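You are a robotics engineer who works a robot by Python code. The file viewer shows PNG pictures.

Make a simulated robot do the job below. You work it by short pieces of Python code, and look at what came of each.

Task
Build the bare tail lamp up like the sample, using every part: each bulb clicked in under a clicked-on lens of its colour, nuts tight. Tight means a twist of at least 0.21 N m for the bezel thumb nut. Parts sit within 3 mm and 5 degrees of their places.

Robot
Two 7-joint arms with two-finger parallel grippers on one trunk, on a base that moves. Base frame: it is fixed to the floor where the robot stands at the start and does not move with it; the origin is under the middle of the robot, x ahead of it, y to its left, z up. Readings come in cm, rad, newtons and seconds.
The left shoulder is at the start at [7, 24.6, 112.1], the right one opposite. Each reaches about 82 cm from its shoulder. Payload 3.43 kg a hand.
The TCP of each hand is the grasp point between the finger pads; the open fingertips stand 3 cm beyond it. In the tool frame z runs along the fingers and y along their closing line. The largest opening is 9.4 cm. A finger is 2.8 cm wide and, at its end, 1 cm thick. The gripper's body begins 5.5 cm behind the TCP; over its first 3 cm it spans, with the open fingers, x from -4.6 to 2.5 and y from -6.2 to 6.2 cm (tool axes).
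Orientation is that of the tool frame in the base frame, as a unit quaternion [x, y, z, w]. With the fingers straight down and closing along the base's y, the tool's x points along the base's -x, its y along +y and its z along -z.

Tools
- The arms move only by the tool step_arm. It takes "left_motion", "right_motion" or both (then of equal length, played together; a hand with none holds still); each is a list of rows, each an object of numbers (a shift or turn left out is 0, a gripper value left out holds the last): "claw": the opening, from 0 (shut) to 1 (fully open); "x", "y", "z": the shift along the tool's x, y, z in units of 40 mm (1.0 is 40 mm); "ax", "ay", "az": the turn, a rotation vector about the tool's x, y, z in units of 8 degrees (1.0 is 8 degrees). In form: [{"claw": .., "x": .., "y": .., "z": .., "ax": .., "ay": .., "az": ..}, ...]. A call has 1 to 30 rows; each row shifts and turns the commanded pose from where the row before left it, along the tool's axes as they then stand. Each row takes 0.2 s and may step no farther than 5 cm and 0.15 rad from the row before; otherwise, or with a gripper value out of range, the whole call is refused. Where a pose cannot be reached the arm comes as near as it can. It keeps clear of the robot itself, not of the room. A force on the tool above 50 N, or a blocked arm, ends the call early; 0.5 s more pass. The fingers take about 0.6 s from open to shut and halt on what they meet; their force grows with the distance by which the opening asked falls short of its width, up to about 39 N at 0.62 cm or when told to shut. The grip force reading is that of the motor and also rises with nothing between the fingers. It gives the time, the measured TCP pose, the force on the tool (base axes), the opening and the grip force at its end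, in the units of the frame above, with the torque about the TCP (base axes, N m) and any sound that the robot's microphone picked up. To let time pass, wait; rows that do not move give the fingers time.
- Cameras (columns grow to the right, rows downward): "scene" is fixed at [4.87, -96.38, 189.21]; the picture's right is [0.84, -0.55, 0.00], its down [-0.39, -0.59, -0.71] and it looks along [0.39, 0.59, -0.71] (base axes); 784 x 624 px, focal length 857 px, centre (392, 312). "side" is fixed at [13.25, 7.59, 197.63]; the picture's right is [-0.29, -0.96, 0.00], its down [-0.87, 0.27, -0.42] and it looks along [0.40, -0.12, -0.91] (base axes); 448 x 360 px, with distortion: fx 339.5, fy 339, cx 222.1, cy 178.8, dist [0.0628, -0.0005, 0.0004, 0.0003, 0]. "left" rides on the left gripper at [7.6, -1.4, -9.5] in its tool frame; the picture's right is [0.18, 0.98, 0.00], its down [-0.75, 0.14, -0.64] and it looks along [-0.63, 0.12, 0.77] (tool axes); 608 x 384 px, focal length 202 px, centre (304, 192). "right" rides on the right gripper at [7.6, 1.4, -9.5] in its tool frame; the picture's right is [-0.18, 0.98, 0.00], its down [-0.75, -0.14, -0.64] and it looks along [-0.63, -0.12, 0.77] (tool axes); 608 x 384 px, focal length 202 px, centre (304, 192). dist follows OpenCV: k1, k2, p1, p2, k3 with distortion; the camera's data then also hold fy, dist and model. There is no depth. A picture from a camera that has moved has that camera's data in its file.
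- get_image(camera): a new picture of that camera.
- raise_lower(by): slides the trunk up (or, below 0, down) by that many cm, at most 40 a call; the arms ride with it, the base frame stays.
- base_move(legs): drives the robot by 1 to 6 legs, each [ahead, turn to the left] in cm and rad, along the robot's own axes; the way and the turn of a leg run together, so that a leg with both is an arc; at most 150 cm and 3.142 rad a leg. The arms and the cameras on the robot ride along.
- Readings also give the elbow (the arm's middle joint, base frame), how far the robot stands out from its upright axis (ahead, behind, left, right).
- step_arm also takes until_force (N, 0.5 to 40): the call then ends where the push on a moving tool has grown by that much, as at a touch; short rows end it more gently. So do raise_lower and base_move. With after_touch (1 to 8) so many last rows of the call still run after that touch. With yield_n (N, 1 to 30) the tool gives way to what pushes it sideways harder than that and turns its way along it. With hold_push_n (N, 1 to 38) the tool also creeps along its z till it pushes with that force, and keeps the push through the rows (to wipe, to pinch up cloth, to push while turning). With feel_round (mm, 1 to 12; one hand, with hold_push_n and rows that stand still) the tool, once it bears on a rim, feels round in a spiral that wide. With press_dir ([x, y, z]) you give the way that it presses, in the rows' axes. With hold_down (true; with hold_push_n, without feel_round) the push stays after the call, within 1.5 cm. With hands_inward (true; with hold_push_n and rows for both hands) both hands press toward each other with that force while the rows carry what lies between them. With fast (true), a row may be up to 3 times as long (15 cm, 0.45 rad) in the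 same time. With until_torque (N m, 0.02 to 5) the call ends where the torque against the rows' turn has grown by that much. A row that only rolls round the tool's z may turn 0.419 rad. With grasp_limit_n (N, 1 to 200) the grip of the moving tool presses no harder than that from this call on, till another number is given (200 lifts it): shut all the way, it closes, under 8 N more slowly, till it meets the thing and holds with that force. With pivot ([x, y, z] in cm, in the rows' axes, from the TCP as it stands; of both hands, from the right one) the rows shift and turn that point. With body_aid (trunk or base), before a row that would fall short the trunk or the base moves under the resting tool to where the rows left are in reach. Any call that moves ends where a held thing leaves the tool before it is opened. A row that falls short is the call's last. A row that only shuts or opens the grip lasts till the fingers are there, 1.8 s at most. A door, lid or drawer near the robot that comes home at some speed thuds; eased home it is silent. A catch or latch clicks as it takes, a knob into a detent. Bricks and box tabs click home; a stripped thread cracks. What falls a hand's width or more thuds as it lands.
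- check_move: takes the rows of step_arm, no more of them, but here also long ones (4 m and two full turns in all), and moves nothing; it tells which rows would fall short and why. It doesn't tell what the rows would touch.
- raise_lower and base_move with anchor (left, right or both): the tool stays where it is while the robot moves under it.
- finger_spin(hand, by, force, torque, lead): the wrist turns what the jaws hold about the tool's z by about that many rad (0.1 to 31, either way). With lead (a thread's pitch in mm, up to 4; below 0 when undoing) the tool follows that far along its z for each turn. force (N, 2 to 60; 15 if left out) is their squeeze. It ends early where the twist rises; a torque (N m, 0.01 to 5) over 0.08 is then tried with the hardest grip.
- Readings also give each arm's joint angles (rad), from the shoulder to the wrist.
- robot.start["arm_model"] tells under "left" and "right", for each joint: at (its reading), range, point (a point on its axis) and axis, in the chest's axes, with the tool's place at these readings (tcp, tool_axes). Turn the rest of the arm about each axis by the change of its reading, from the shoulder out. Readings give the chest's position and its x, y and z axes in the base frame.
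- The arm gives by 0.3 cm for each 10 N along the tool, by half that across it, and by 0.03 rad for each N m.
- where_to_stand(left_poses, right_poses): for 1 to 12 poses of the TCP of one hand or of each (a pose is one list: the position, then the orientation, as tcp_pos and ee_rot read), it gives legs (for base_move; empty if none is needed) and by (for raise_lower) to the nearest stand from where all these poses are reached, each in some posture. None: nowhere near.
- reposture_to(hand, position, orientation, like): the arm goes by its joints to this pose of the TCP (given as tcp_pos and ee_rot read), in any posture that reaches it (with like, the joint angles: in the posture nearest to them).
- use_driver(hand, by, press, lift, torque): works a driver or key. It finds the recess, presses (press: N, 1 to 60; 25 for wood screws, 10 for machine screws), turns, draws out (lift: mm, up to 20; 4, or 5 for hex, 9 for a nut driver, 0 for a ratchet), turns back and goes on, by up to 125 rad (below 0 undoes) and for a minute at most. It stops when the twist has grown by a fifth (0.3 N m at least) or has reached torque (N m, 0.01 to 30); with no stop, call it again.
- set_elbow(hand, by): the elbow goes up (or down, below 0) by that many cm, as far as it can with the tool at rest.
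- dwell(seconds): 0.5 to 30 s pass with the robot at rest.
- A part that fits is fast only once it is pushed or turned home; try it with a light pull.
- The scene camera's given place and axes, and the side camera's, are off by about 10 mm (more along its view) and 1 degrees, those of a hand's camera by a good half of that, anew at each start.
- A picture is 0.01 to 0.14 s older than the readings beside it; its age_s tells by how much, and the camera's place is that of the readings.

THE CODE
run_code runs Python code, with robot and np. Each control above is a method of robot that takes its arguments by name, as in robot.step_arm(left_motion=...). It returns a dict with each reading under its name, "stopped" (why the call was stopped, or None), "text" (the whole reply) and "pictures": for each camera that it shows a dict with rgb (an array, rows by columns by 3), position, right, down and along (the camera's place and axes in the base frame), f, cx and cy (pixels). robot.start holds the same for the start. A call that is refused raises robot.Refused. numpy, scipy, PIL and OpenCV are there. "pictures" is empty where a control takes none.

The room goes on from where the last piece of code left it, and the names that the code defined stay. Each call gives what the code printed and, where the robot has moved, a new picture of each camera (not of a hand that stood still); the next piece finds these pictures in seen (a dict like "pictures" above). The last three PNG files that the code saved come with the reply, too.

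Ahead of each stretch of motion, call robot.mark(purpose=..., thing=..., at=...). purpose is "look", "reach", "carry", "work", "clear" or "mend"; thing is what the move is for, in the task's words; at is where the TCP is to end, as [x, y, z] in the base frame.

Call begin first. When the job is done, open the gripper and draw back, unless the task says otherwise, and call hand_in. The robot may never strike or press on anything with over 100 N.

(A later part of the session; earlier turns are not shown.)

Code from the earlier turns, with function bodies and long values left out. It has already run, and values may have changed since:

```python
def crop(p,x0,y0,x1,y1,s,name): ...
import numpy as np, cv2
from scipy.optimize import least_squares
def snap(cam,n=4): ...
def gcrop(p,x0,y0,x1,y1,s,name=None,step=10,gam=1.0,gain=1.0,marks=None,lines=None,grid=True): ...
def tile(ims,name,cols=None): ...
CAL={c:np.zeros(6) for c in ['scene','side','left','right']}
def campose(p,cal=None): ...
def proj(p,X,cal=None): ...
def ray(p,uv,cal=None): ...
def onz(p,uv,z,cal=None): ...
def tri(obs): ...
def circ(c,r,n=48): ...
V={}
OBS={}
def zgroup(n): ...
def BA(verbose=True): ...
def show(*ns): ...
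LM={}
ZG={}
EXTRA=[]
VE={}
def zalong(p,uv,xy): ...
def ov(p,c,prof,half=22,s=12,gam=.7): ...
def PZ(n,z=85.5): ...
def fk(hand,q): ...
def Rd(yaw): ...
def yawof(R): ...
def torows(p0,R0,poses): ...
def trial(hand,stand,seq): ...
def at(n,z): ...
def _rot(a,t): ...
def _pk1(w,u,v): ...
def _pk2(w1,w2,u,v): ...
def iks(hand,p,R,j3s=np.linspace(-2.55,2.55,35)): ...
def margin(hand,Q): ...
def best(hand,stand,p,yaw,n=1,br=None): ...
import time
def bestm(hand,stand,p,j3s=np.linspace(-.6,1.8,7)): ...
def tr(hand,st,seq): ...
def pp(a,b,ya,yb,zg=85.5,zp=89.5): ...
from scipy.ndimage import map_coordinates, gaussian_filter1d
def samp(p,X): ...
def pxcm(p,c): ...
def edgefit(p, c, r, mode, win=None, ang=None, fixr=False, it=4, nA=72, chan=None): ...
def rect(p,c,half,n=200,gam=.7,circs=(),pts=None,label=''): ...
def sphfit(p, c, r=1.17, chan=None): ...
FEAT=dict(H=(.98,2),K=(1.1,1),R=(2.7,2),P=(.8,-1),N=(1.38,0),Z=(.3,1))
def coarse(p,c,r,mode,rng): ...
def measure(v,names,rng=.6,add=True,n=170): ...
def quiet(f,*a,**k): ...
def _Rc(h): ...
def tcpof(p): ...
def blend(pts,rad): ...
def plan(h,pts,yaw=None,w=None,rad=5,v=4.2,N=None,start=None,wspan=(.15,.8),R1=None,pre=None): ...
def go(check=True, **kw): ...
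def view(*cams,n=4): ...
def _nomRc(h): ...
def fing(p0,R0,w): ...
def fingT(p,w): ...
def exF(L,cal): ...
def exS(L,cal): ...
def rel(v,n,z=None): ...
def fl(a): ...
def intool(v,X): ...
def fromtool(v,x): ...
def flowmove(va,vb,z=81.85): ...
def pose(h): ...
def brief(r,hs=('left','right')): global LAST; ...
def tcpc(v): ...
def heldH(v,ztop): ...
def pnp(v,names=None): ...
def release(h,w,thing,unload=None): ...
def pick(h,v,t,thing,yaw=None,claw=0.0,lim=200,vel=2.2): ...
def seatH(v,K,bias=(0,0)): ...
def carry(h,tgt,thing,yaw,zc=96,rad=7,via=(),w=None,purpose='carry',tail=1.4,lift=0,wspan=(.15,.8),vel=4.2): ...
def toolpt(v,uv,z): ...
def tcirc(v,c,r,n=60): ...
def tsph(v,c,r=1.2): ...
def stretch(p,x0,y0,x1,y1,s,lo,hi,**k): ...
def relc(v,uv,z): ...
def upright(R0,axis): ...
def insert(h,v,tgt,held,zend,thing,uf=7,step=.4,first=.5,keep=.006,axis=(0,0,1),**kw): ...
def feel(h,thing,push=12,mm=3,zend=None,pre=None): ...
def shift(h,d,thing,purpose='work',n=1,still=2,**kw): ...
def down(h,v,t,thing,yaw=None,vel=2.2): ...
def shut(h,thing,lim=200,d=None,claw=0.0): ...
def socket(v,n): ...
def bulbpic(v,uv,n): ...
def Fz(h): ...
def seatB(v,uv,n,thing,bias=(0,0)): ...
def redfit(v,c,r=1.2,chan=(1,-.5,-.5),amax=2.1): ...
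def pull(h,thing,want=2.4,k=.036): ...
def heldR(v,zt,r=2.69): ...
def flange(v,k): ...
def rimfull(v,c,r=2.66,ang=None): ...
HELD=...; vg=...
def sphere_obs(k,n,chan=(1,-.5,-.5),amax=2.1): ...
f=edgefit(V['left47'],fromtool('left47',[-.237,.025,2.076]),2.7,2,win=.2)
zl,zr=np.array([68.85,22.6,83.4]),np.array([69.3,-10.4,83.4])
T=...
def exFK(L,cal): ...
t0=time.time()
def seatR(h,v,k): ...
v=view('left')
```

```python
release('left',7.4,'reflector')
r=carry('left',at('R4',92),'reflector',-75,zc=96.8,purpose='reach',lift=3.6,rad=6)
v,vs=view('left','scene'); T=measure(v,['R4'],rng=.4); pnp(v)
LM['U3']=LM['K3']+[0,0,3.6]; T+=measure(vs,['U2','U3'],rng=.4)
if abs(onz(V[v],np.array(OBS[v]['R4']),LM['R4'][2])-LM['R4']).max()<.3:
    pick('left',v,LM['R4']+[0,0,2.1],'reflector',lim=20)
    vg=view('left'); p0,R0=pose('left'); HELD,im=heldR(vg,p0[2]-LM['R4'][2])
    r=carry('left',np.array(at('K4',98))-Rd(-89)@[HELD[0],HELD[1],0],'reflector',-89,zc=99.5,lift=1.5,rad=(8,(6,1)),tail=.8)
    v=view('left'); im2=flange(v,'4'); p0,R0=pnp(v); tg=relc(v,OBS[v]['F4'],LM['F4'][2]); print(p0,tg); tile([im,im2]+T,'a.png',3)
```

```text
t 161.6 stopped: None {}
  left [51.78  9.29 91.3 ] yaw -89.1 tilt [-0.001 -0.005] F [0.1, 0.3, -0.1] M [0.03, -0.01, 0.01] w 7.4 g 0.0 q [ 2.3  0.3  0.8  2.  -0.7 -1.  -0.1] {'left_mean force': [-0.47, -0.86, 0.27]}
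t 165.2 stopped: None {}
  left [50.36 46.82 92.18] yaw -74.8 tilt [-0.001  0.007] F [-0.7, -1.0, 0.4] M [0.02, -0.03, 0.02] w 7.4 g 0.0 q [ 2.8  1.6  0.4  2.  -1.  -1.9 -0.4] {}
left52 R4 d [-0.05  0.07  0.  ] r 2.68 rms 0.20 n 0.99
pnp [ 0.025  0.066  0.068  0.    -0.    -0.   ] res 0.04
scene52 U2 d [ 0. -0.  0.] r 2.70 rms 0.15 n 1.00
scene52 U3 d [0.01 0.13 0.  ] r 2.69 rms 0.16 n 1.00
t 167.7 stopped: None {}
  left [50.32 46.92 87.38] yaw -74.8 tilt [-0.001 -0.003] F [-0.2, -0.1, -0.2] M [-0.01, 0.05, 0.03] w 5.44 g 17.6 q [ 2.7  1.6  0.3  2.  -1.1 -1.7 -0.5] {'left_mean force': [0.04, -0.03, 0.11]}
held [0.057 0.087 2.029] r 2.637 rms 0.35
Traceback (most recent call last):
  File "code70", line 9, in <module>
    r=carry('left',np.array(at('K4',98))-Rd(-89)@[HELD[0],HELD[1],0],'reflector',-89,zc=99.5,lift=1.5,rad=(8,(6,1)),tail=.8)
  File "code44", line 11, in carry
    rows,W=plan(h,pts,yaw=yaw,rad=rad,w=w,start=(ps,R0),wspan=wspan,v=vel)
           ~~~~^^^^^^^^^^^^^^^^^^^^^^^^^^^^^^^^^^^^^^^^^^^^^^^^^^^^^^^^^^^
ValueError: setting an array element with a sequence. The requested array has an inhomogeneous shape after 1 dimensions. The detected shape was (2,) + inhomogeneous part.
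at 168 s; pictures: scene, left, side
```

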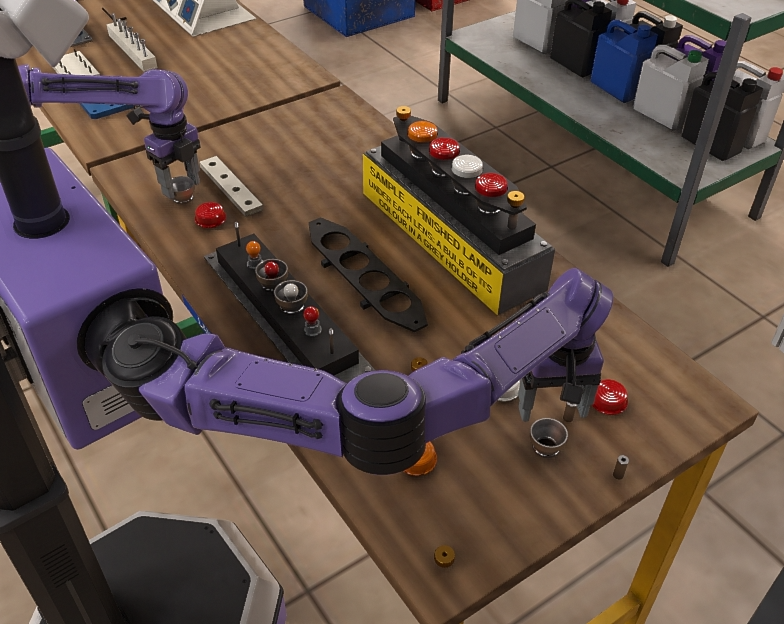

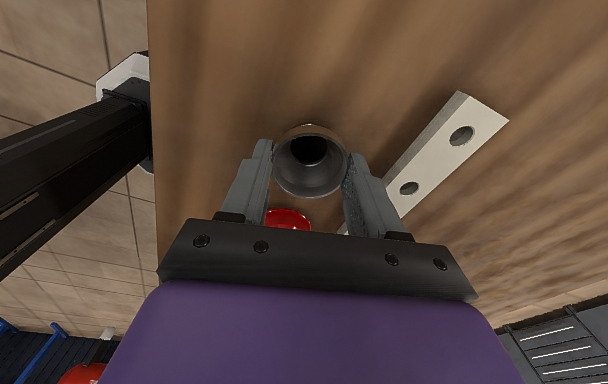

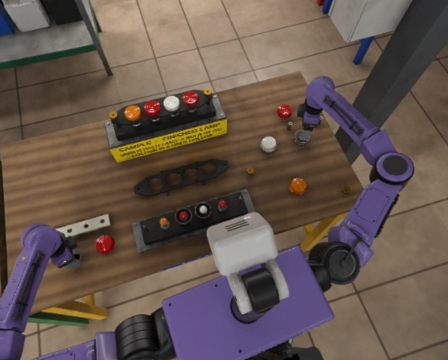

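```python
measure(vg,['Q4'],rng=.3); p0,R0=pnp(vg); HELD,im=heldR(vg,p0[2]-LM['R4'][2])
r=carry('left',np.array(at('K4',98))-Rd(-89)@[HELD[0],HELD[1],0],'reflector',-89,zc=99.5,lift=1.5,rad=7,tail=.8)
v=view('left'); im2=flange(v,'4'); p0,R0=pnp(v); tg=relc(v,OBS[v]['F4'],LM['F4'][2]); print(p0,tg); tile([im,im2],'a.png',3)
```

```text
left53 Q4 d [-0.42  0.02  0.  ] r 0.76 rms 0.19 n 0.97
pnp [ 0.158  0.166 -0.085 -0.001  0.001  0.001] res 0.23
held [-0.047  0.11   2.189] r 2.672 rms 0.35
t 171.1 stopped: None {}
  left [51.62 16.13 98.13] yaw -88.7 tilt [-0.001 -0.004] F [0.6, 0.3, -0.8] M [-0.02, -0.01, 0.0] w 5.44 g 17.1 q [ 2.3  0.7  0.9  2.1 -0.7 -1.4 -0.1] {}
flange [51.655 15.866 85.889] 0.19 1.0
pnp [ 0.052 -0.028  0.02   0.    -0.    -0.   ] res 0.05
[51.604 16.157 98.124] [51.697 15.905 85.889]
at 171 s; pictures: scene, left, side, a.png
```

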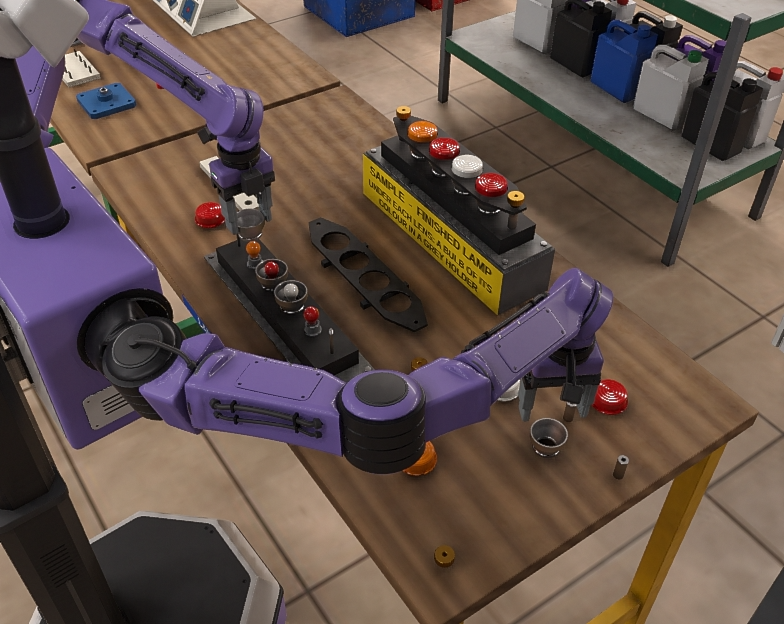

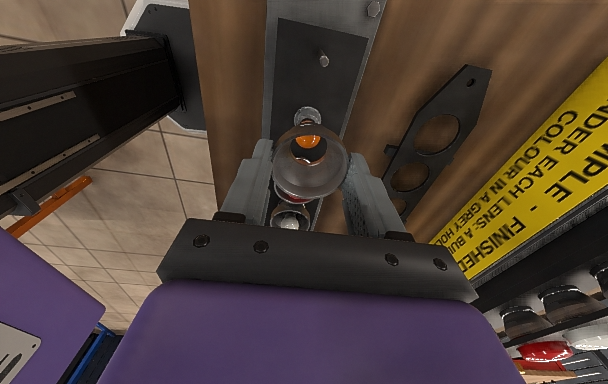

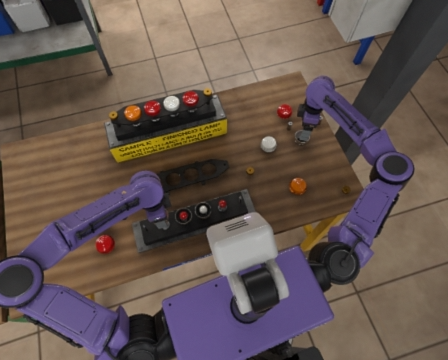

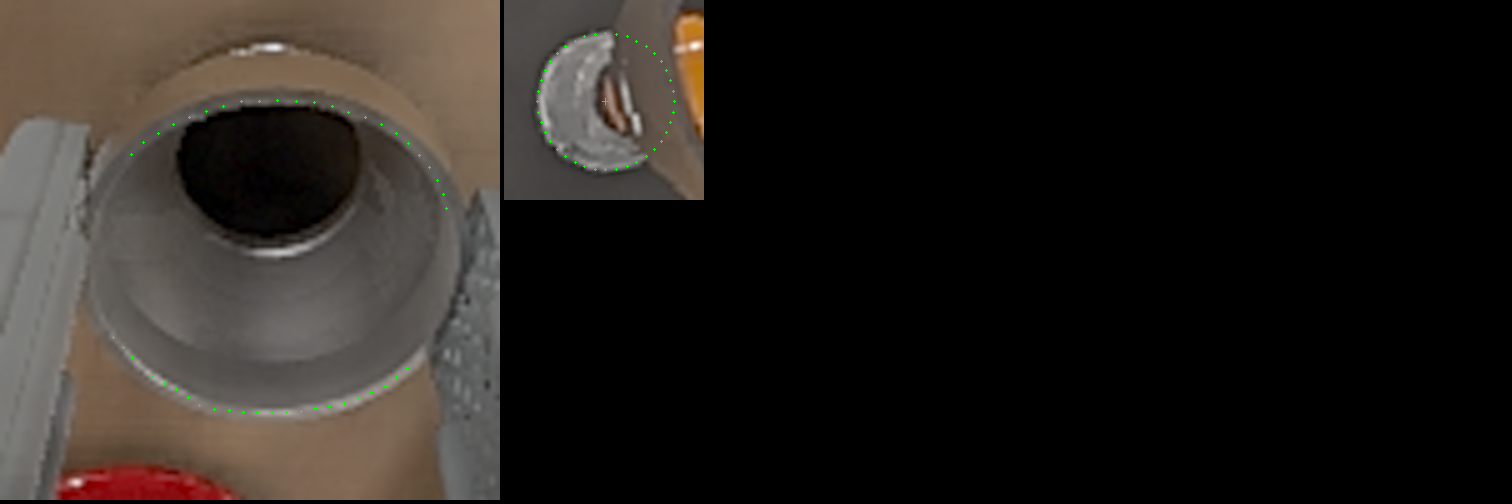

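```python
OBS.pop(vg); HELD=np.array([.03,.04,2.07]); vS=v
d=seatR('left',v,'4')
v=view('left'); x0,_=heldR(v,HELD[2]); a=gcrop(V[v],255,110,365,215,4,gam=.55,step=10)
if d<.17:
    release('left',7.4,'reflector')
    r=carry('left',at('LR2',92),'red lens',-85,zc=97,purpose='reach',lift=3.6,rad=5,w=8.0,wspan=(.4,.8))
    v,vs=view('left','scene'); LM['U4']=LM['K4']+[0,0,3.6]; T=measure(vs,['U2','U3','U4'],rng=.4)
    tile([a]+T,'a.png')
    c=LM['LR2']; L=[proj(V[v],circ(c+[0,0,dz],r_,60)) for r_,dz in[(2.7,-.35),(3.1,-2.2)]]
    gcrop(V[v],260,85,360,185,8,'b.png',lines=L,gam=.7)
```

```text
shift [ 0.06 -0.26] to [51.67 15.9 ]
t 174.8 stopped: stopped in row 15 (left hand): the force on the tool changed by as much as was asked; the commanded pose now lies on the row's line, as far along as the tool got {}
  left [51.67 15.71 91.41] yaw -88.8 tilt [-0.002 -0.003] F [0.5, -0.2, 0.1] M [-0.01, -0.01, -0.01] w 5.44 g 17.9 q [ 2.2  0.6  0.9  2.1 -0.9 -1.3 -0. ] {}
above seat 0.11
held [0.006 0.067 2.07 ] r 2.714 rms 0.23
t 175.4 stopped: None {}
  left [51.57 15.71 91.52] yaw -88.7 tilt [-0.002 -0.004] F [0.9, -0.1, -0.3] M [-0.03, 0.02, 0.0] w 7.44 g 0.1 q [ 2.2  0.6  0.9  2.1 -0.9 -1.3 -0. ] {'left_mean force': [-0.15, -0.17, -0.04]}
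t 178.2 stopped: None {}
  left [52.19 36.92 91.98] yaw -85.4 tilt [-0.001  0.006] F [0.0, -0.2, -0.2] M [0.0, -0.05, 0.03] w 8.04 g 0.1 q [ 2.4  1.3  0.6  2.1 -1.  -1.6 -0.4] {}
scene56 U2 d [ 0. -0.  0.] r 2.70 rms 0.14 n 1.00
scene56 U3 d [0.01 0.13 0.  ] r 2.69 rms 0.16 n 0.99
scene56 U4 d [ 0.05 -0.04  0.  ] r 2.71 rms 0.23 n 0.99
at 178 s; pictures: scene, left, side, a.png, b.png
```

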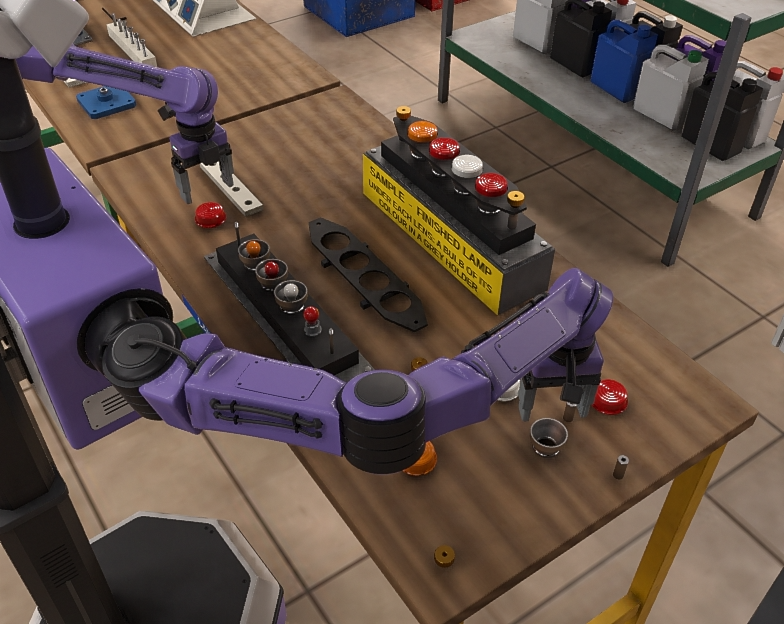

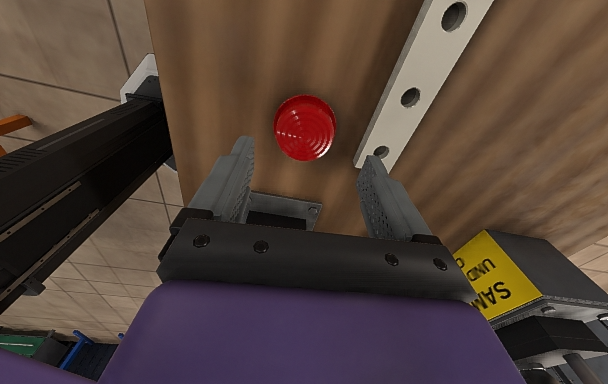

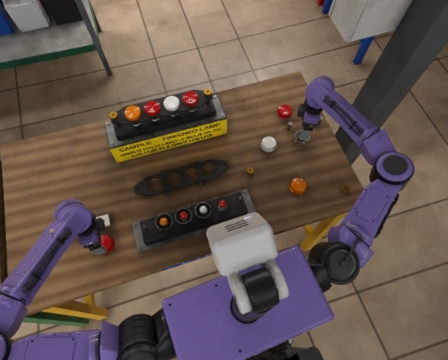

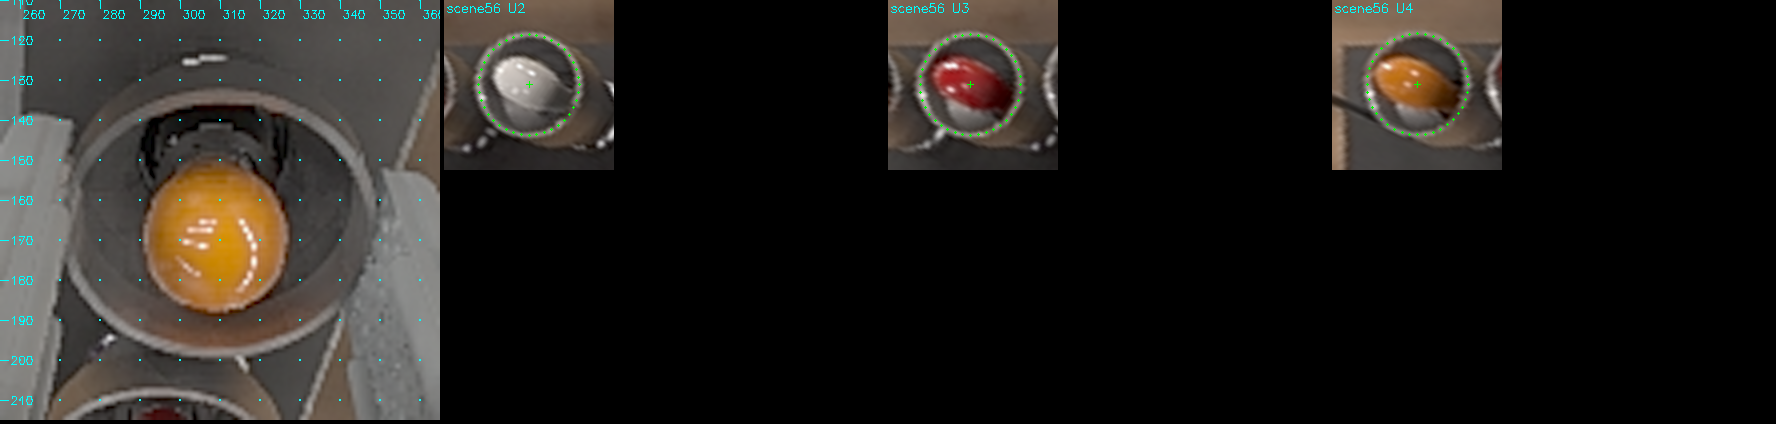

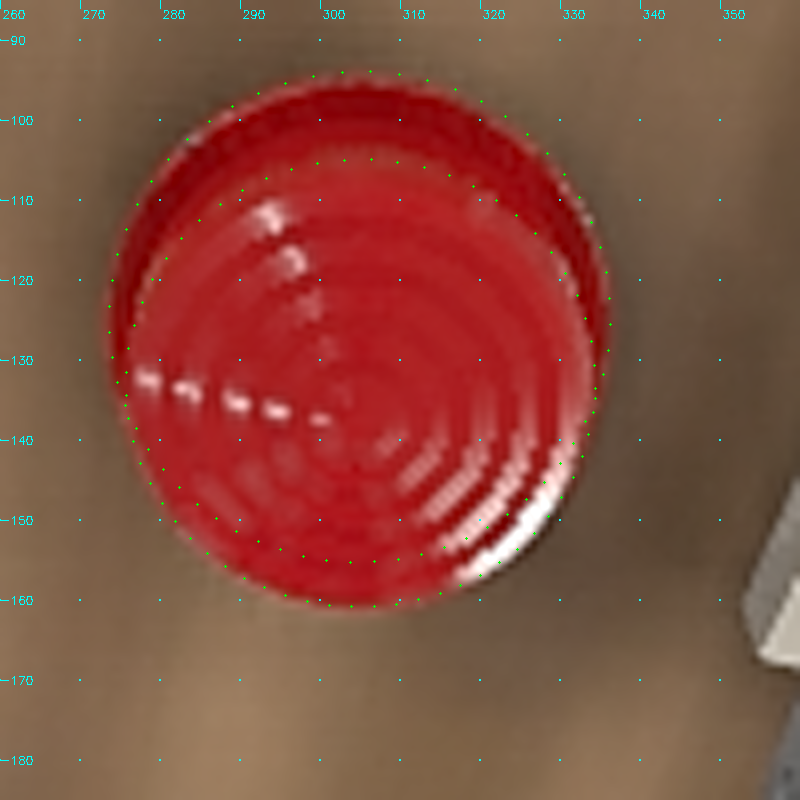

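```python
vL=v
v=view('right'); T=measure(v,['R1','P1','P2'],rng=.4); print(pnp(v)[0])
pick('right',v,LM['R1']+[0,0,2.1],'reflector',lim=20)
vg=view('right'); T+=measure(vg,['P2'],rng=.4); p0,R0=pnp(vg); HELD,im=heldR(vg,p0[2]-LM['R1'][2])
r=carry('right',np.array(at('K1',98))-Rd(91)@[HELD[0],HELD[1],0],'reflector',91,zc=99.5,lift=1.5,rad=8,tail=.8)
if r:
    v=view('right'); im2=flange(v,'1'); p0,R0=pnp(v); tg=relc(v,OBS[v]['F1'],LM['F1'][2]); print(p0,tg); tile([im,im2],'a.png',3)
```

```text
right57 R1 d [ 0.11 -0.09  0.  ] r 2.69 rms 0.11 n 1.00
right57 P1 d [ 0.09 -0.09  0.  ] r 0.81 rms 0.22 n 1.00
right57 P2 d [ 0.12 -0.06  0.  ] r 0.80 rms 0.32 n 1.00
pnp [ 0.129  0.011 -0.016  0.     0.     0.001] res 0.19
[ 71.347 -42.282  93.112]
t 180.8 stopped: None {}
  right [ 71.35 -42.44  87.34] yaw 62.1 tilt [ 0.001 -0.001] F [-0.1, -0.7, -0.1] M [-0.02, 0.05, 0.0] w 5.48 g 17.2 q [ 1.7  1.1  1.1  1.3 -0.9 -1.6 -0.4] {'right_mean force': [0.13, -0.15, 0.11]}
right58 P2 d [-0.   0.1  0. ] r 0.78 rms 0.30 n 1.00
pnp [-0.045 -0.034 -0.063  0.001 -0.     0.   ] res 0.11
held [ 0.025 -0.051  1.964] r 2.658 rms 0.19
t 184.8 stopped: None {}
  right [52.1  -4.42 98.02] yaw 90.8 tilt [-0.004 -0.   ] F [-0.4, 1.2, 0.0] M [0.03, -0.02, 0.0] w 5.53 g 19.0 q [ 2.   0.7  1.3  2.1 -0.8 -1.7  0.4] {}
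flange [52.112 -4.547 85.889] 0.21 0.8918918918918919
pnp [ 0.068 -0.006  0.089 -0.     0.001  0.   ] res 0.14
[52.029 -4.381 98.032] [52.033 -4.497 85.889]
at 185 s; pictures: scene, right, side, a.png
```

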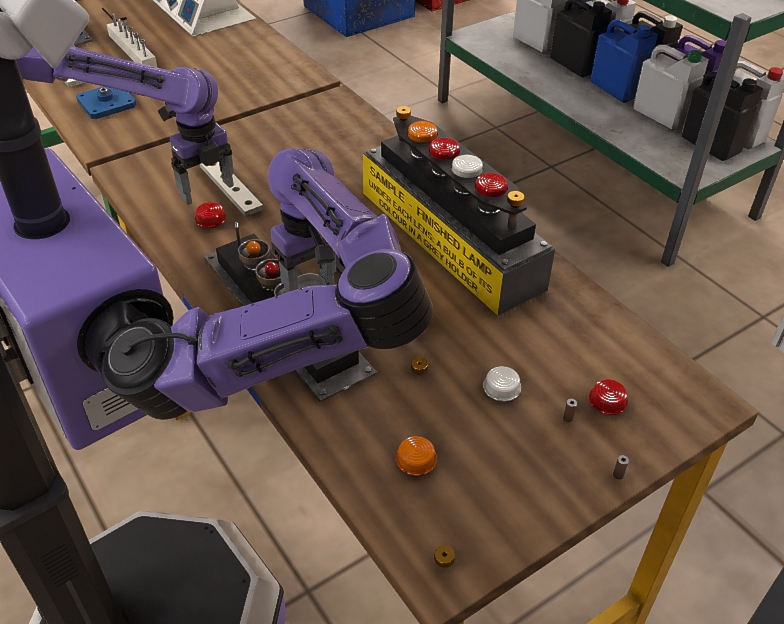

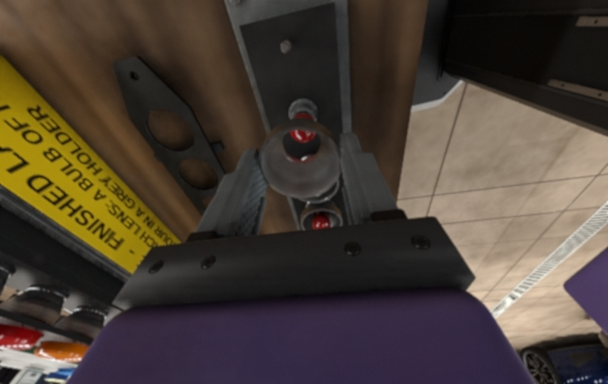

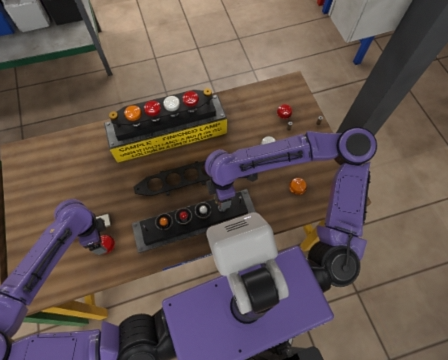

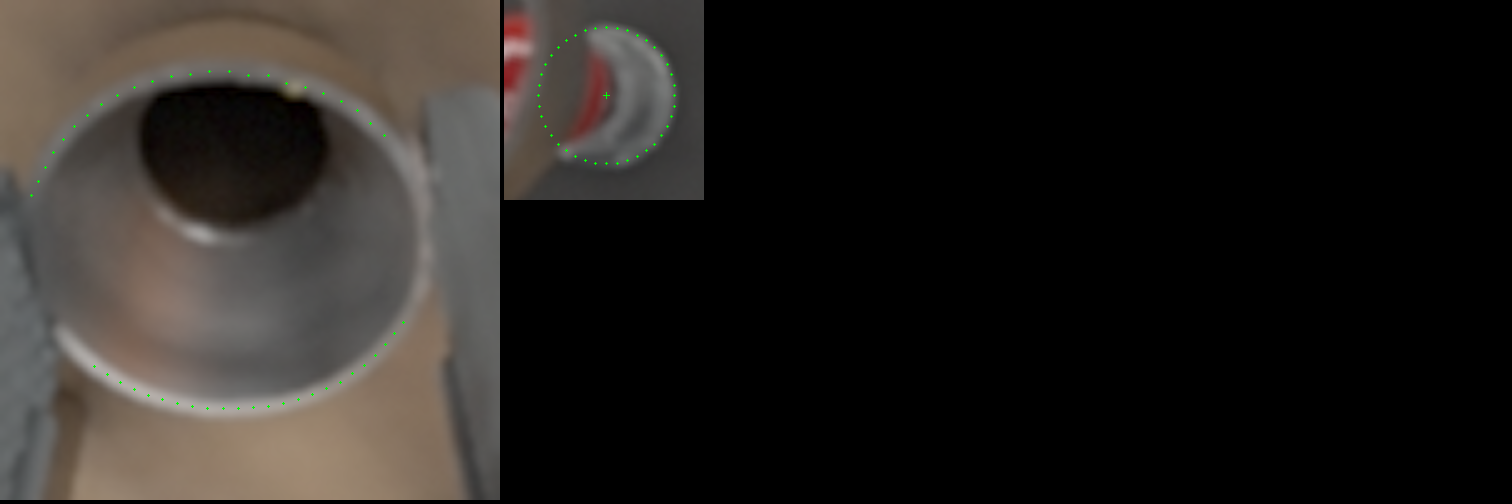

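```python
vSR=v
HELD[2]=2.0; HELD[0]=0.0
d=seatR('right',v,'1')
v=view('right'); x0,_=heldR(v,HELD[2]); a=gcrop(V[v],250,110,360,215,4,gam=.55,step=10)
if d<.2:
    release('right',7.4,'reflector')
    r=carry('right',at('LO',92),'orange lens',60,zc=97,purpose='reach',lift=3.6,rad=5,w=8.0,wspan=(.4,.8))
    vR,vs=view('right','scene'); LM['U1']=LM['K1']+[0,0,3.6]; T=measure(vs,['U1','U2','U3','U4'],rng=.4)
    tile([a]+T,'a.png',3)
```

```text
shift [-0.03 -0.11] to [52.   -4.49]
t 188.6 stopped: stopped in row 15 (right hand): the force on the tool changed by as much as was asked; the commanded pose now lies on the row's line, as far along as the tool got {}
  right [52.01 -4.59 91.37] yaw 90.8 tilt [-0.002 -0.001] F [0.2, 0.5, 0.6] M [-0.02, -0.04, -0.03] w 5.53 g 19.0 q [ 1.9  0.6  1.2  2.1 -1.  -1.5  0.4] {}
above seat 0.14
held [ 0.007 -0.041  2.   ] r 2.680 rms 0.22
t 189.1 stopped: None {}
  right [52.02 -4.58 91.35] yaw 90.8 tilt [-0.001 -0.001] F [0.3, -0.3, 1.4] M [0.0, 0.02, 0.01] w 7.41 g 0.0 q [ 1.9  0.6  1.2  2.1 -1.  -1.5  0.4] {'right_mean force': [-0.29, -0.34, 0.3]}
t 192.5 stopped: None {}
  right [ 53.03 -33.77  91.99] yaw 60.3 tilt [ 0.004 -0.002] F [0.5, 0.2, 0.0] M [0.01, -0.03, -0.01] w 8.0 g 0.0 q [ 2.2  1.6  0.9  2.2 -1.  -1.9  0.2] {}
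scene61 U1 d [ 0.05 -0.02  0.  ] r 2.70 rms 0.15 n 1.00
scene61 U2 d [0. 0. 0.] r 2.70 rms 0.14 n 1.00
scene61 U3 d [0.01 0.13 0.  ] r 2.69 rms 0.17 n 0.99
scene61 U4 d [ 0.05 -0.04  0.  ] r 2.71 rms 0.24 n 0.99
at 192 s; pictures: scene, right, side, a.png
```

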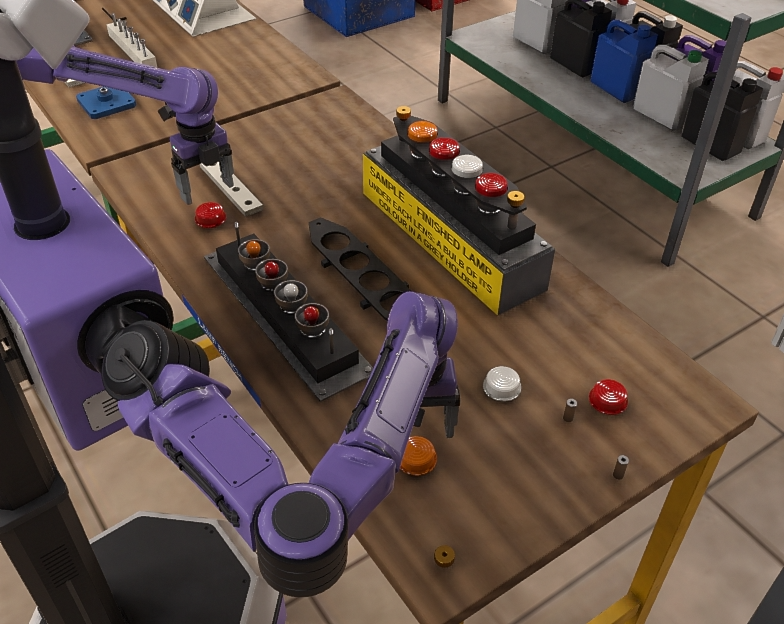

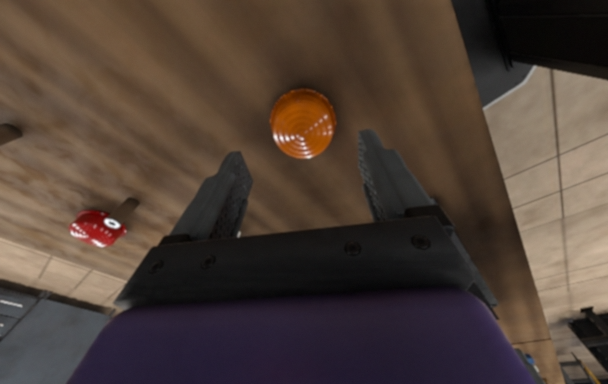

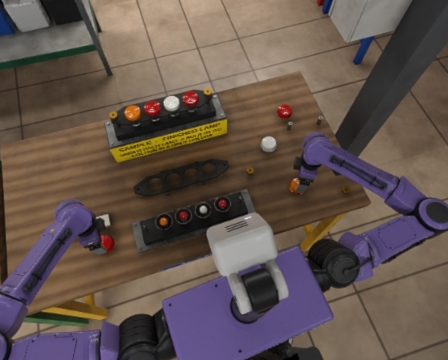

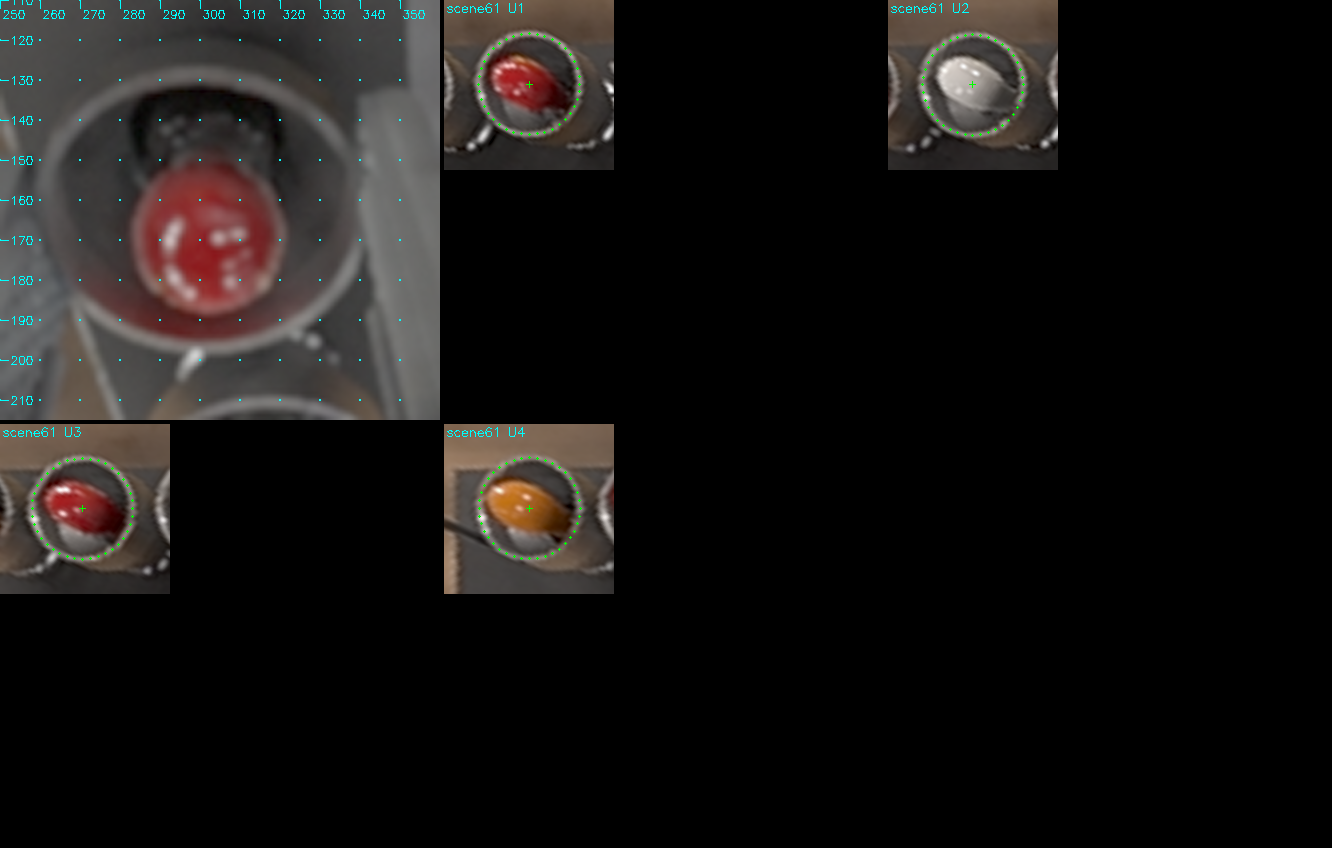

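```python
def lens_edges(v,c,prof,chan,win=2.5,excl=None):
    # silhouette points: on the flange's near side and the top's far side
    p=V[v]; C,_=campose(p); a0=np.arctan2(C[1]-c[1],C[0]-c[0]); out=[]
    for j,(r,dz,aa) in enumerate([(prof[2],prof[3],np.linspace(-1.25,1.25,31)),(prof[0],prof[1],np.pi+np.linspace(-1.1,1.1,29))]):
        if excl: aa=aa[np.abs(np.sin(aa))<excl]
        a=a0+aa; f=lambda a:proj(p,np.array(c)+np.stack([r*np.cos(a),r*np.sin(a),dz+0*a],-1))
        u=f(a); t=f(a+.01)-f(a-.01); n=np.stack([t[:,1],-t[:,0]],-1); n/=np.linalg.norm(n,axis=1)[:,None]
        uc=proj(p,np.array(c)+[0,0,dz]); n*=np.sign(((u-uc)*n).sum(1))[:,None]
        s=np.linspace(-win-3,win+3,111); Q=u[:,None]+n[:,None]*s[None,:,None]
        I=np.stack([map_coordinates(p['rgb'][...,k],[Q[...,1]-.5,Q[...,0]-.5],order=1,mode='nearest') for k in range(3)],-1)
        g=-gaussian_filter1d(I@np.array(chan,float),.6/(s[1]-s[0]),axis=1,order=1); i=np.argmax(np.where(np.abs(s)<=win,g,-1e9),1)
        ok=(np.abs(s[i])<win-.15); out.append((u+n*s[i][:,None])[ok])
    return out
def lens_res(v,E,c,prof,cal=None):
    p=V[v]; o=[]
    for e,(r,dz) in zip(E,[(prof[2],prof[3]),(prof[0],prof[1])]):
        X=onz(p,e,c[2]+dz,cal); d=X[:,:2]-c[:2]; q=np.linalg.norm(d,axis=1); Y=np.c_[c[:2]+d/q[:,None]*r,X[:,2]]
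        o.append(np.sign(q-r)*np.linalg.norm(proj(p,Y,cal)-e,axis=1))
    return np.concatenate(o)
RED=(1,-.6,-.6); ORA=(.8,0,-1.2); WHI=(.1,.3,.6)
PROF=np.array([2.7,-.35,3.08,-2.2]); c=LM['LR2'].copy(); vs_=[vL,'left36','left32','left40','left2','left0','scene0','left23']
for it in range(2):
    Es={k:lens_edges(k,c,PROF,RED) for k in vs_}
    hv=[k for k in vs_ if k.startswith('left')]
    def rs(x):
        cc=np.r_[x[:2],c[2]]; e=dict(zip(hv,x[6:].reshape(-1,3)))
        return np.concatenate([lens_res(k,Es[k],cc,x[2:6],CAL[V[k]['cam']]+VE.get(k,0)+np.r_[e.get(k,np.zeros(3)),0,0,0])/.5 for k in vs_]+[x[6:]/.04*3])
    f=least_squares(rs,np.r_[c[:2],PROF,np.zeros(3*len(hv))],loss='soft_l1'); c[:2]=f.x[:2]; PROF=f.x[2:6]; print(c,PROF,np.median(np.abs(f.fun))*.5)
T=[]
for k in vs_[:6]:
    u=proj(V[k],c-[0,0,1]); h=4.6*pxcm(V[k],c); cal=CAL['left']+VE.get(k,0)
    T.append(gcrop(V[k],u[0]-h,u[1]-h,u[0]+h,u[1]+h,420/(2*h),grid=False,gam=.7,lines=[proj(V[k],circ(c+[0,0,PROF[1]],PROF[0]),cal),proj(V[k],circ(c+[0,0,PROF[3]],PROF[2]),cal),(proj(V[k],circ(np.r_[c[:2],81.8],2.5),cal),(0,255,255))]))
tile(T,'a.png',3)
```

```text
[51.993 36.96  84.608] [ 2.516 -0.075  3.079 -2.139] 0.17005652876294486
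[51.993 36.955 84.608] [ 2.505 -0.064  3.085 -2.137] 0.15855493054206318
at 192 s; pictures: a.png
```

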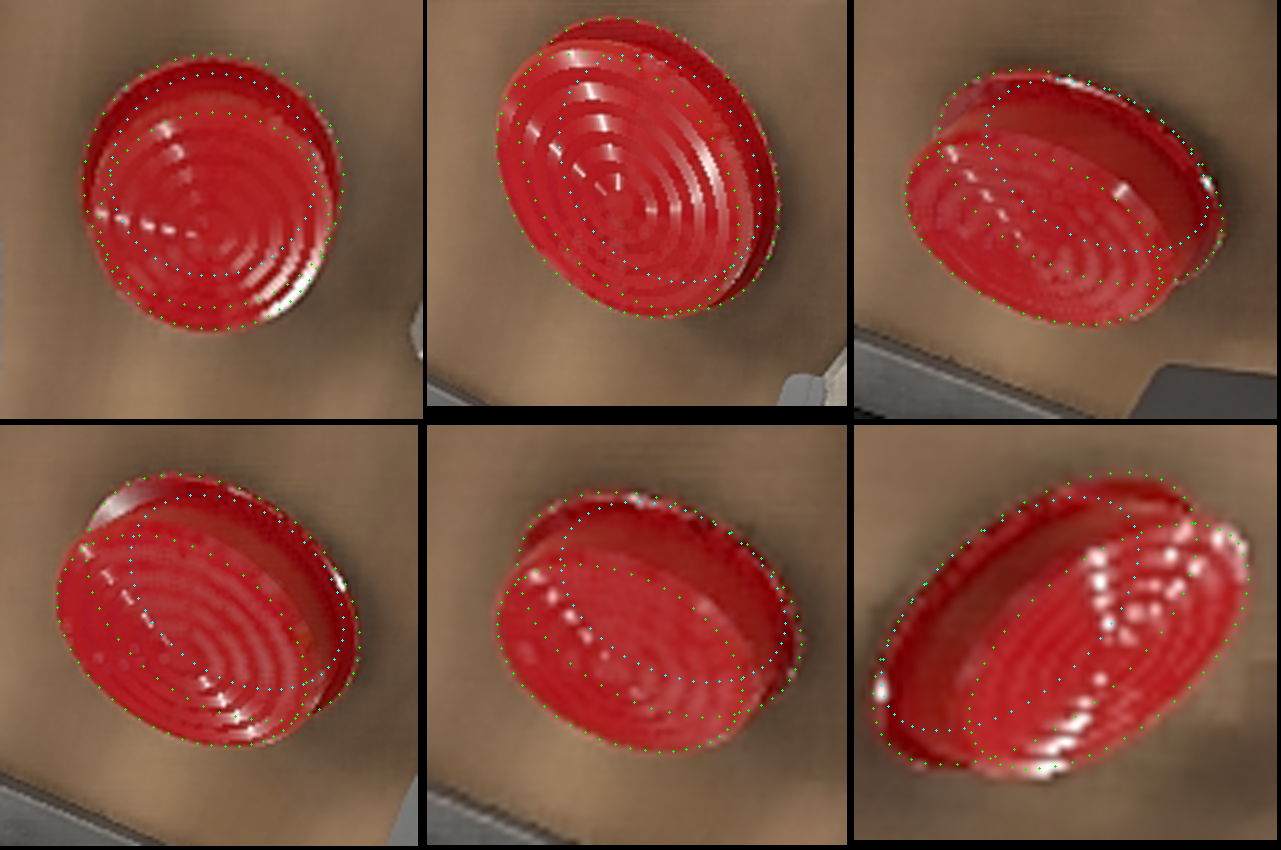

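```python
LM['LR2']=c.copy()
def lensfit(v,c,chan,excl=None,win=4):
    c=np.array(c,float)
    for it in range(3):
        E=lens_edges(v,c,PROF,chan,win=win if it==0 else 2,excl=excl)
        f=least_squares(lambda x:lens_res(v,E,np.r_[x[:2],c[2]],PROF+[x[2],0,x[2],0])/.4,np.r_[c[:2],0],loss='soft_l1'); c[:2]=f.x[:2]
    print('lens',c.round(3),'dr %.3f rms %.2f'%(f.x[2],np.median(np.abs(f.fun))*.6),[len(e) for e in E])
    u=proj(V[v],c-[0,0,1]); h=4.3*pxcm(V[v],c)
    return c,gcrop(V[v],u[0]-h,u[1]-h,u[0]+h,u[1]+h,400/(2*h),grid=False,gam=.7,lines=[np.vstack(E),(proj(V[v],circ(c+[0,0,PROF[1]],PROF[0],24)),(0,255,255)),(proj(V[v],circ(c+[0,0,PROF[3]],PROF[2],24)),(0,255,255))])
def grabL(h,n,chan,thing):
    v=view(h); c,a=lensfit(v,LM[n],chan); OBS[v]={n:tuple(proj(V[v],c))}; pnp(v); t=relc(v,OBS[v][n],LM[n][2]); print(t)
    pick(h,v,t+[0,0,1.85],thing,lim=30)
    vg=view(h); p0,R0=tcpof(V[vg]); zt=(pose(h)[0][2]-LM[n][2])*.7+.3*1.85
    c,b=lensfit(vg,p0+R0@[0,0,zt],chan,excl=.75); x=intool(vg,c); print('held',x)
    return x,[a,b]
HELD,T=grabL('left','LR2',RED,'red lens')
r=carry('left',np.array(at('U3',97.4))-Rd(-89)@[HELD[0],HELD[1],0],'red lens',-89,zc=98.6,lift=1.5,rad=7,tail=.8)
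def rimnear(v,n,amin=.1):
    p=V[v]; p0,R0=tcpof(p); a0=np.arctan2(R0[1,0],R0[0,0])
    f=edgefit(p,LM[n],2.7,2,ang=lambda a:np.cos(a-a0)>amin,win=.3,fixr=True); print('rim',f['c'],round(f['rms'],2),round(f['n'],2)); OBS.setdefault(v,{})[n]=tuple(f['uv'])
    return rect(p,LM[n],3.6,300,circs=[(f['c'],2.7)],pts=f['E'],gam=.6)
for k in '1234':
    LM['U'+k]=onz(V['scene61'],np.array(OBS['scene61']['U'+k]),89.31)
show('U1','U2','U3','U4','K1','K2','K3','K4')
if r:
    v=view('left'); T+=measure(v,['U4'],rng=.3,n=300); T.append(rimnear(v,'U3',.45)); print(pnp(v)[0]); tile(T,'a.png',4)
```

```text
lens [51.993 37.056 84.608] dr -0.019 rms 0.32 [31, 29]
pnp [-0.034  0.073  0.023 -0.     0.     0.   ] res 0.07
[51.987 36.96  84.608]
t 195.3 stopped: None {}
  left [51.97 36.88 86.4 ] yaw -85.5 tilt [-0.004  0.002] F [-0.5, 0.4, -0.6] M [0.01, -0.01, -0.02] w 5.25 g 27.0 q [ 2.3  1.2  0.6  2.1 -1.1 -1.4 -0.4] {'left_mean force': [0.09, 0.35, -0.22]}
lens [51.997 36.849 84.577] dr 0.031 rms 0.24 [21, 21]
held [-0.077  0.038  1.806]
t 198.7 stopped: None {}
  left [51.87  9.36 97.62] yaw -88.7 tilt [-0.001 -0.003] F [-0.1, 0.1, -0.5] M [-0.01, -0.03, -0.01] w 5.25 g 26.8 q [ 2.3  0.4  1.   2.  -0.6 -1.3  0. ] {}
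U1 [52.06 -4.53 89.31] [0. 0. 0.]
U2 [51.89  2.44 89.31] [0.05 0.06 0.1 ]
U3 [51.82  9.24 89.31] [0. 0. 0.]
U4 [51.73 15.85 89.31] [0. 0. 0.]
K1 [52.02 -4.49 85.69] [0.04 0.03 0.08]
K2 [51.91  2.33 85.69] [0.04 0.03 0.08]
K3 [51.81  9.14 85.69] [0.04 0.03 0.08]
K4 [51.69 15.91 85.69] [0.04 0.04 0.08]
left64 U4 d [-0.02 -0.08  0.  ] r 2.73 rms 0.17 n 1.00
rim [51.8   9.16 89.31] 0.13 0.96
pnp [ 0.035 -0.065 -0.002  0.    -0.    -0.   ] res 0.12
[51.857  9.43  97.617]
at 199 s; pictures: scene, left, side, a.png
```

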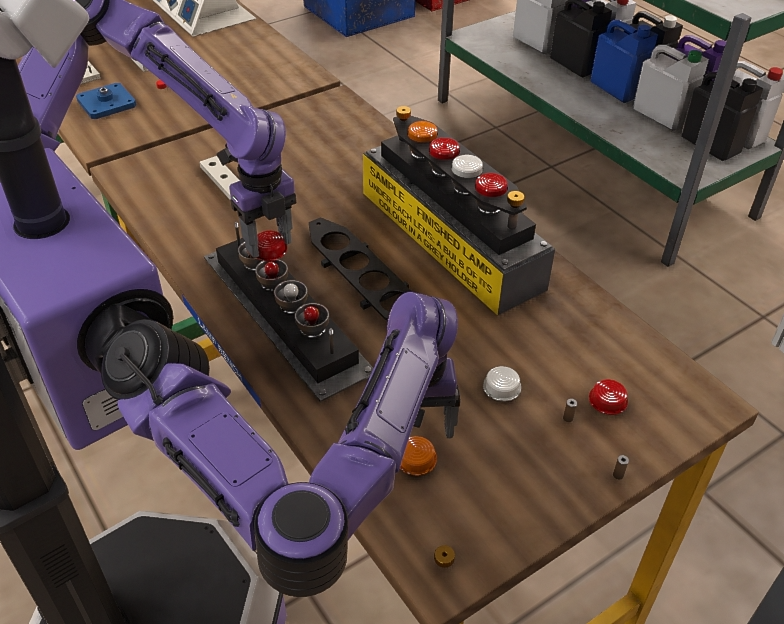

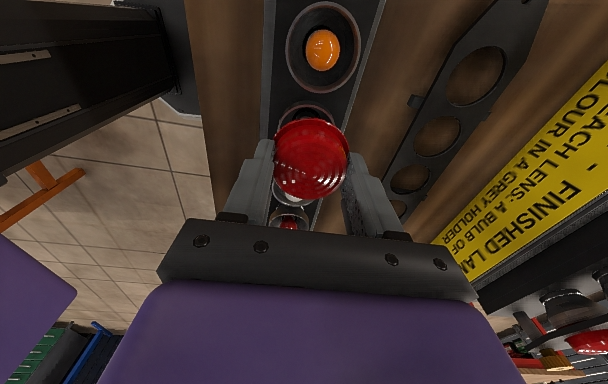

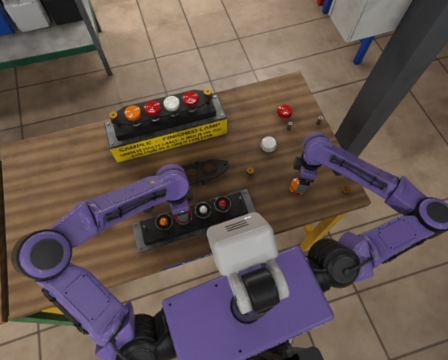

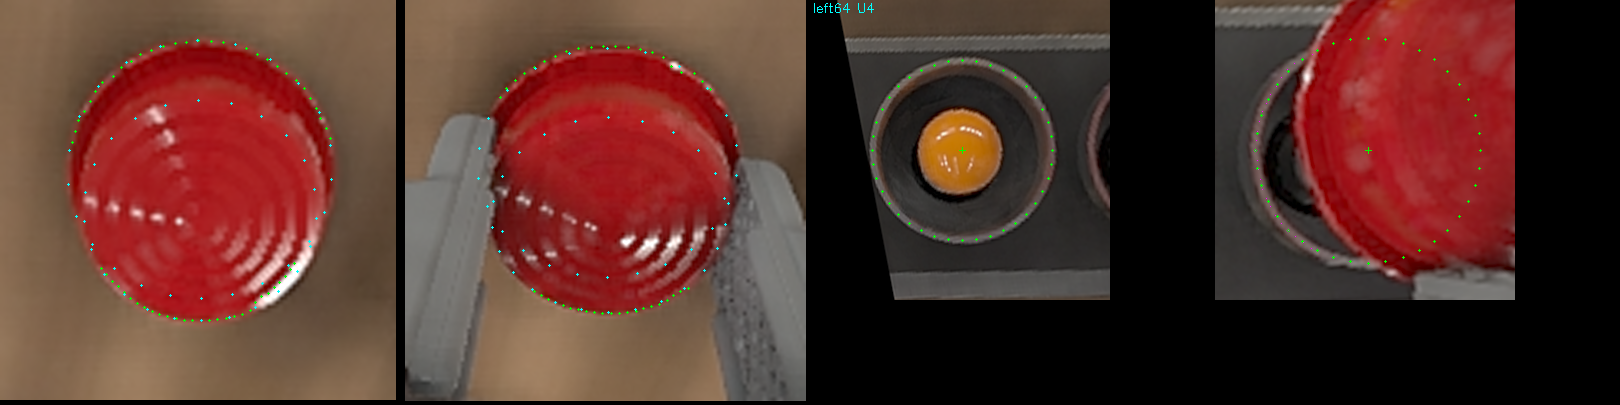

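```python
def seatL(h,v,n,thing,bias=(0,0),push=22):
    tg=relc(v,OBS[v][n],LM[n][2])+[bias[0],bias[1],0]; zs=LM[n][2]+2.14+HELD[2]; heard=[]
    r=insert(h,v,tg,HELD+[0,0,2.8],zs-.6,thing,uf=9,step=.45); heard.append(r.get('heard')); z=pose(h)[0][2]; print('above seat',round(z-zs,2))
    if z>zs+.45:
        r=feel(h,thing,push=push,mm=2.5,zend=zs); heard.append(r.get('heard')); z=pose(h)[0][2]; print('above seat',round(z-zs,2))
    return heard,z-zs
hd,d=seatL('left',v,'U3','red lens',(0,0.02))
v=view('left'); measure(v,['U4'],rng=.3); p0,R0=pnp(v); print(p0+R0@HELD)
```

```text
shift [-0.08 -0.08] to [51.78  9.35]
t 201.6 stopped: stopped in row 11 (left hand): the force on the tool changed by as much as was asked; the commanded pose now lies on the row's line, as far along as the tool got {'heard': 'snap'}
  left [51.74  9.07 93.37] yaw -88.6 tilt [ 0.001 -0.004] F [0.0, -2.7, 0.2] M [-0.03, -0.04, 0.03] w 5.25 g 26.9 q [ 2.2  0.4  0.9  2.  -0.8 -1.2  0. ] {}
above seat 0.11
left65 U4 d [ 0.06 -0.1   0.  ] r 2.76 rms 0.25 n 0.82
pnp [-0.034 -0.08  -0.059  0.001 -0.    -0.   ] res 0.08
[51.756  9.073 91.547]
at 202 s; pictures: scene, left, side
```

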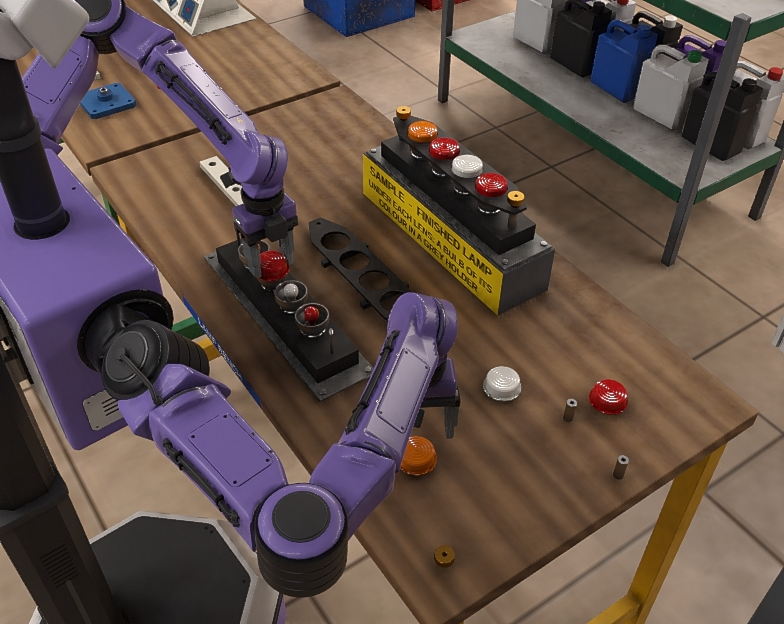

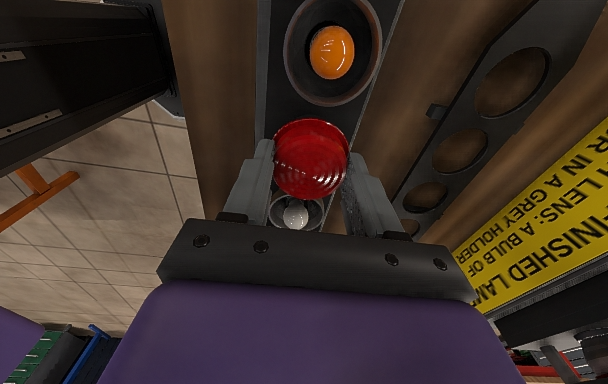

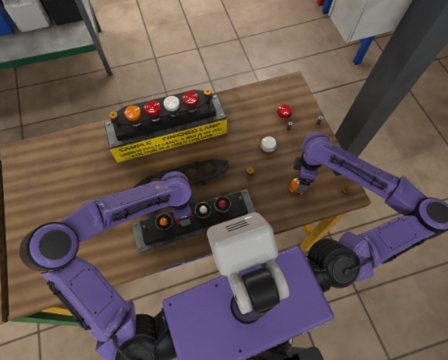

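```python
va=v
F,h2=pull('left','red lens'); print(F,h2)
v=view('left'); measure(v,['U4'],rng=.3); p0,R0=pnp(v); print(p0+R0@HELD, OBS[va],OBS[v])
```

```text
t 202.5 stopped: None {}
  left [51.74  9.07 93.37] yaw -88.6 tilt [ 0.002 -0.005] F [0.1, -4.0, -1.8] M [-0.03, -0.02, 0.01] w 5.25 g 26.6 q [ 2.2  0.4  0.9  2.  -0.8 -1.2  0. ] {'left_mean force': [-0.27, -3.11, -1.81]}
-1.81 [None]
left66 U4 d [ 0.06 -0.11  0.  ] r 2.76 rms 0.19 n 0.82
pnp [-0.031 -0.085 -0.06   0.001 -0.    -0.   ] res 0.08
[51.754  9.073 91.549] {'U4': (np.float64(332.0076216953983), np.float64(56.18903276184474))} {'U4': (np.float64(332.0278571164494), np.float64(56.18052624228483))}
at 203 s; pictures: scene, side
```

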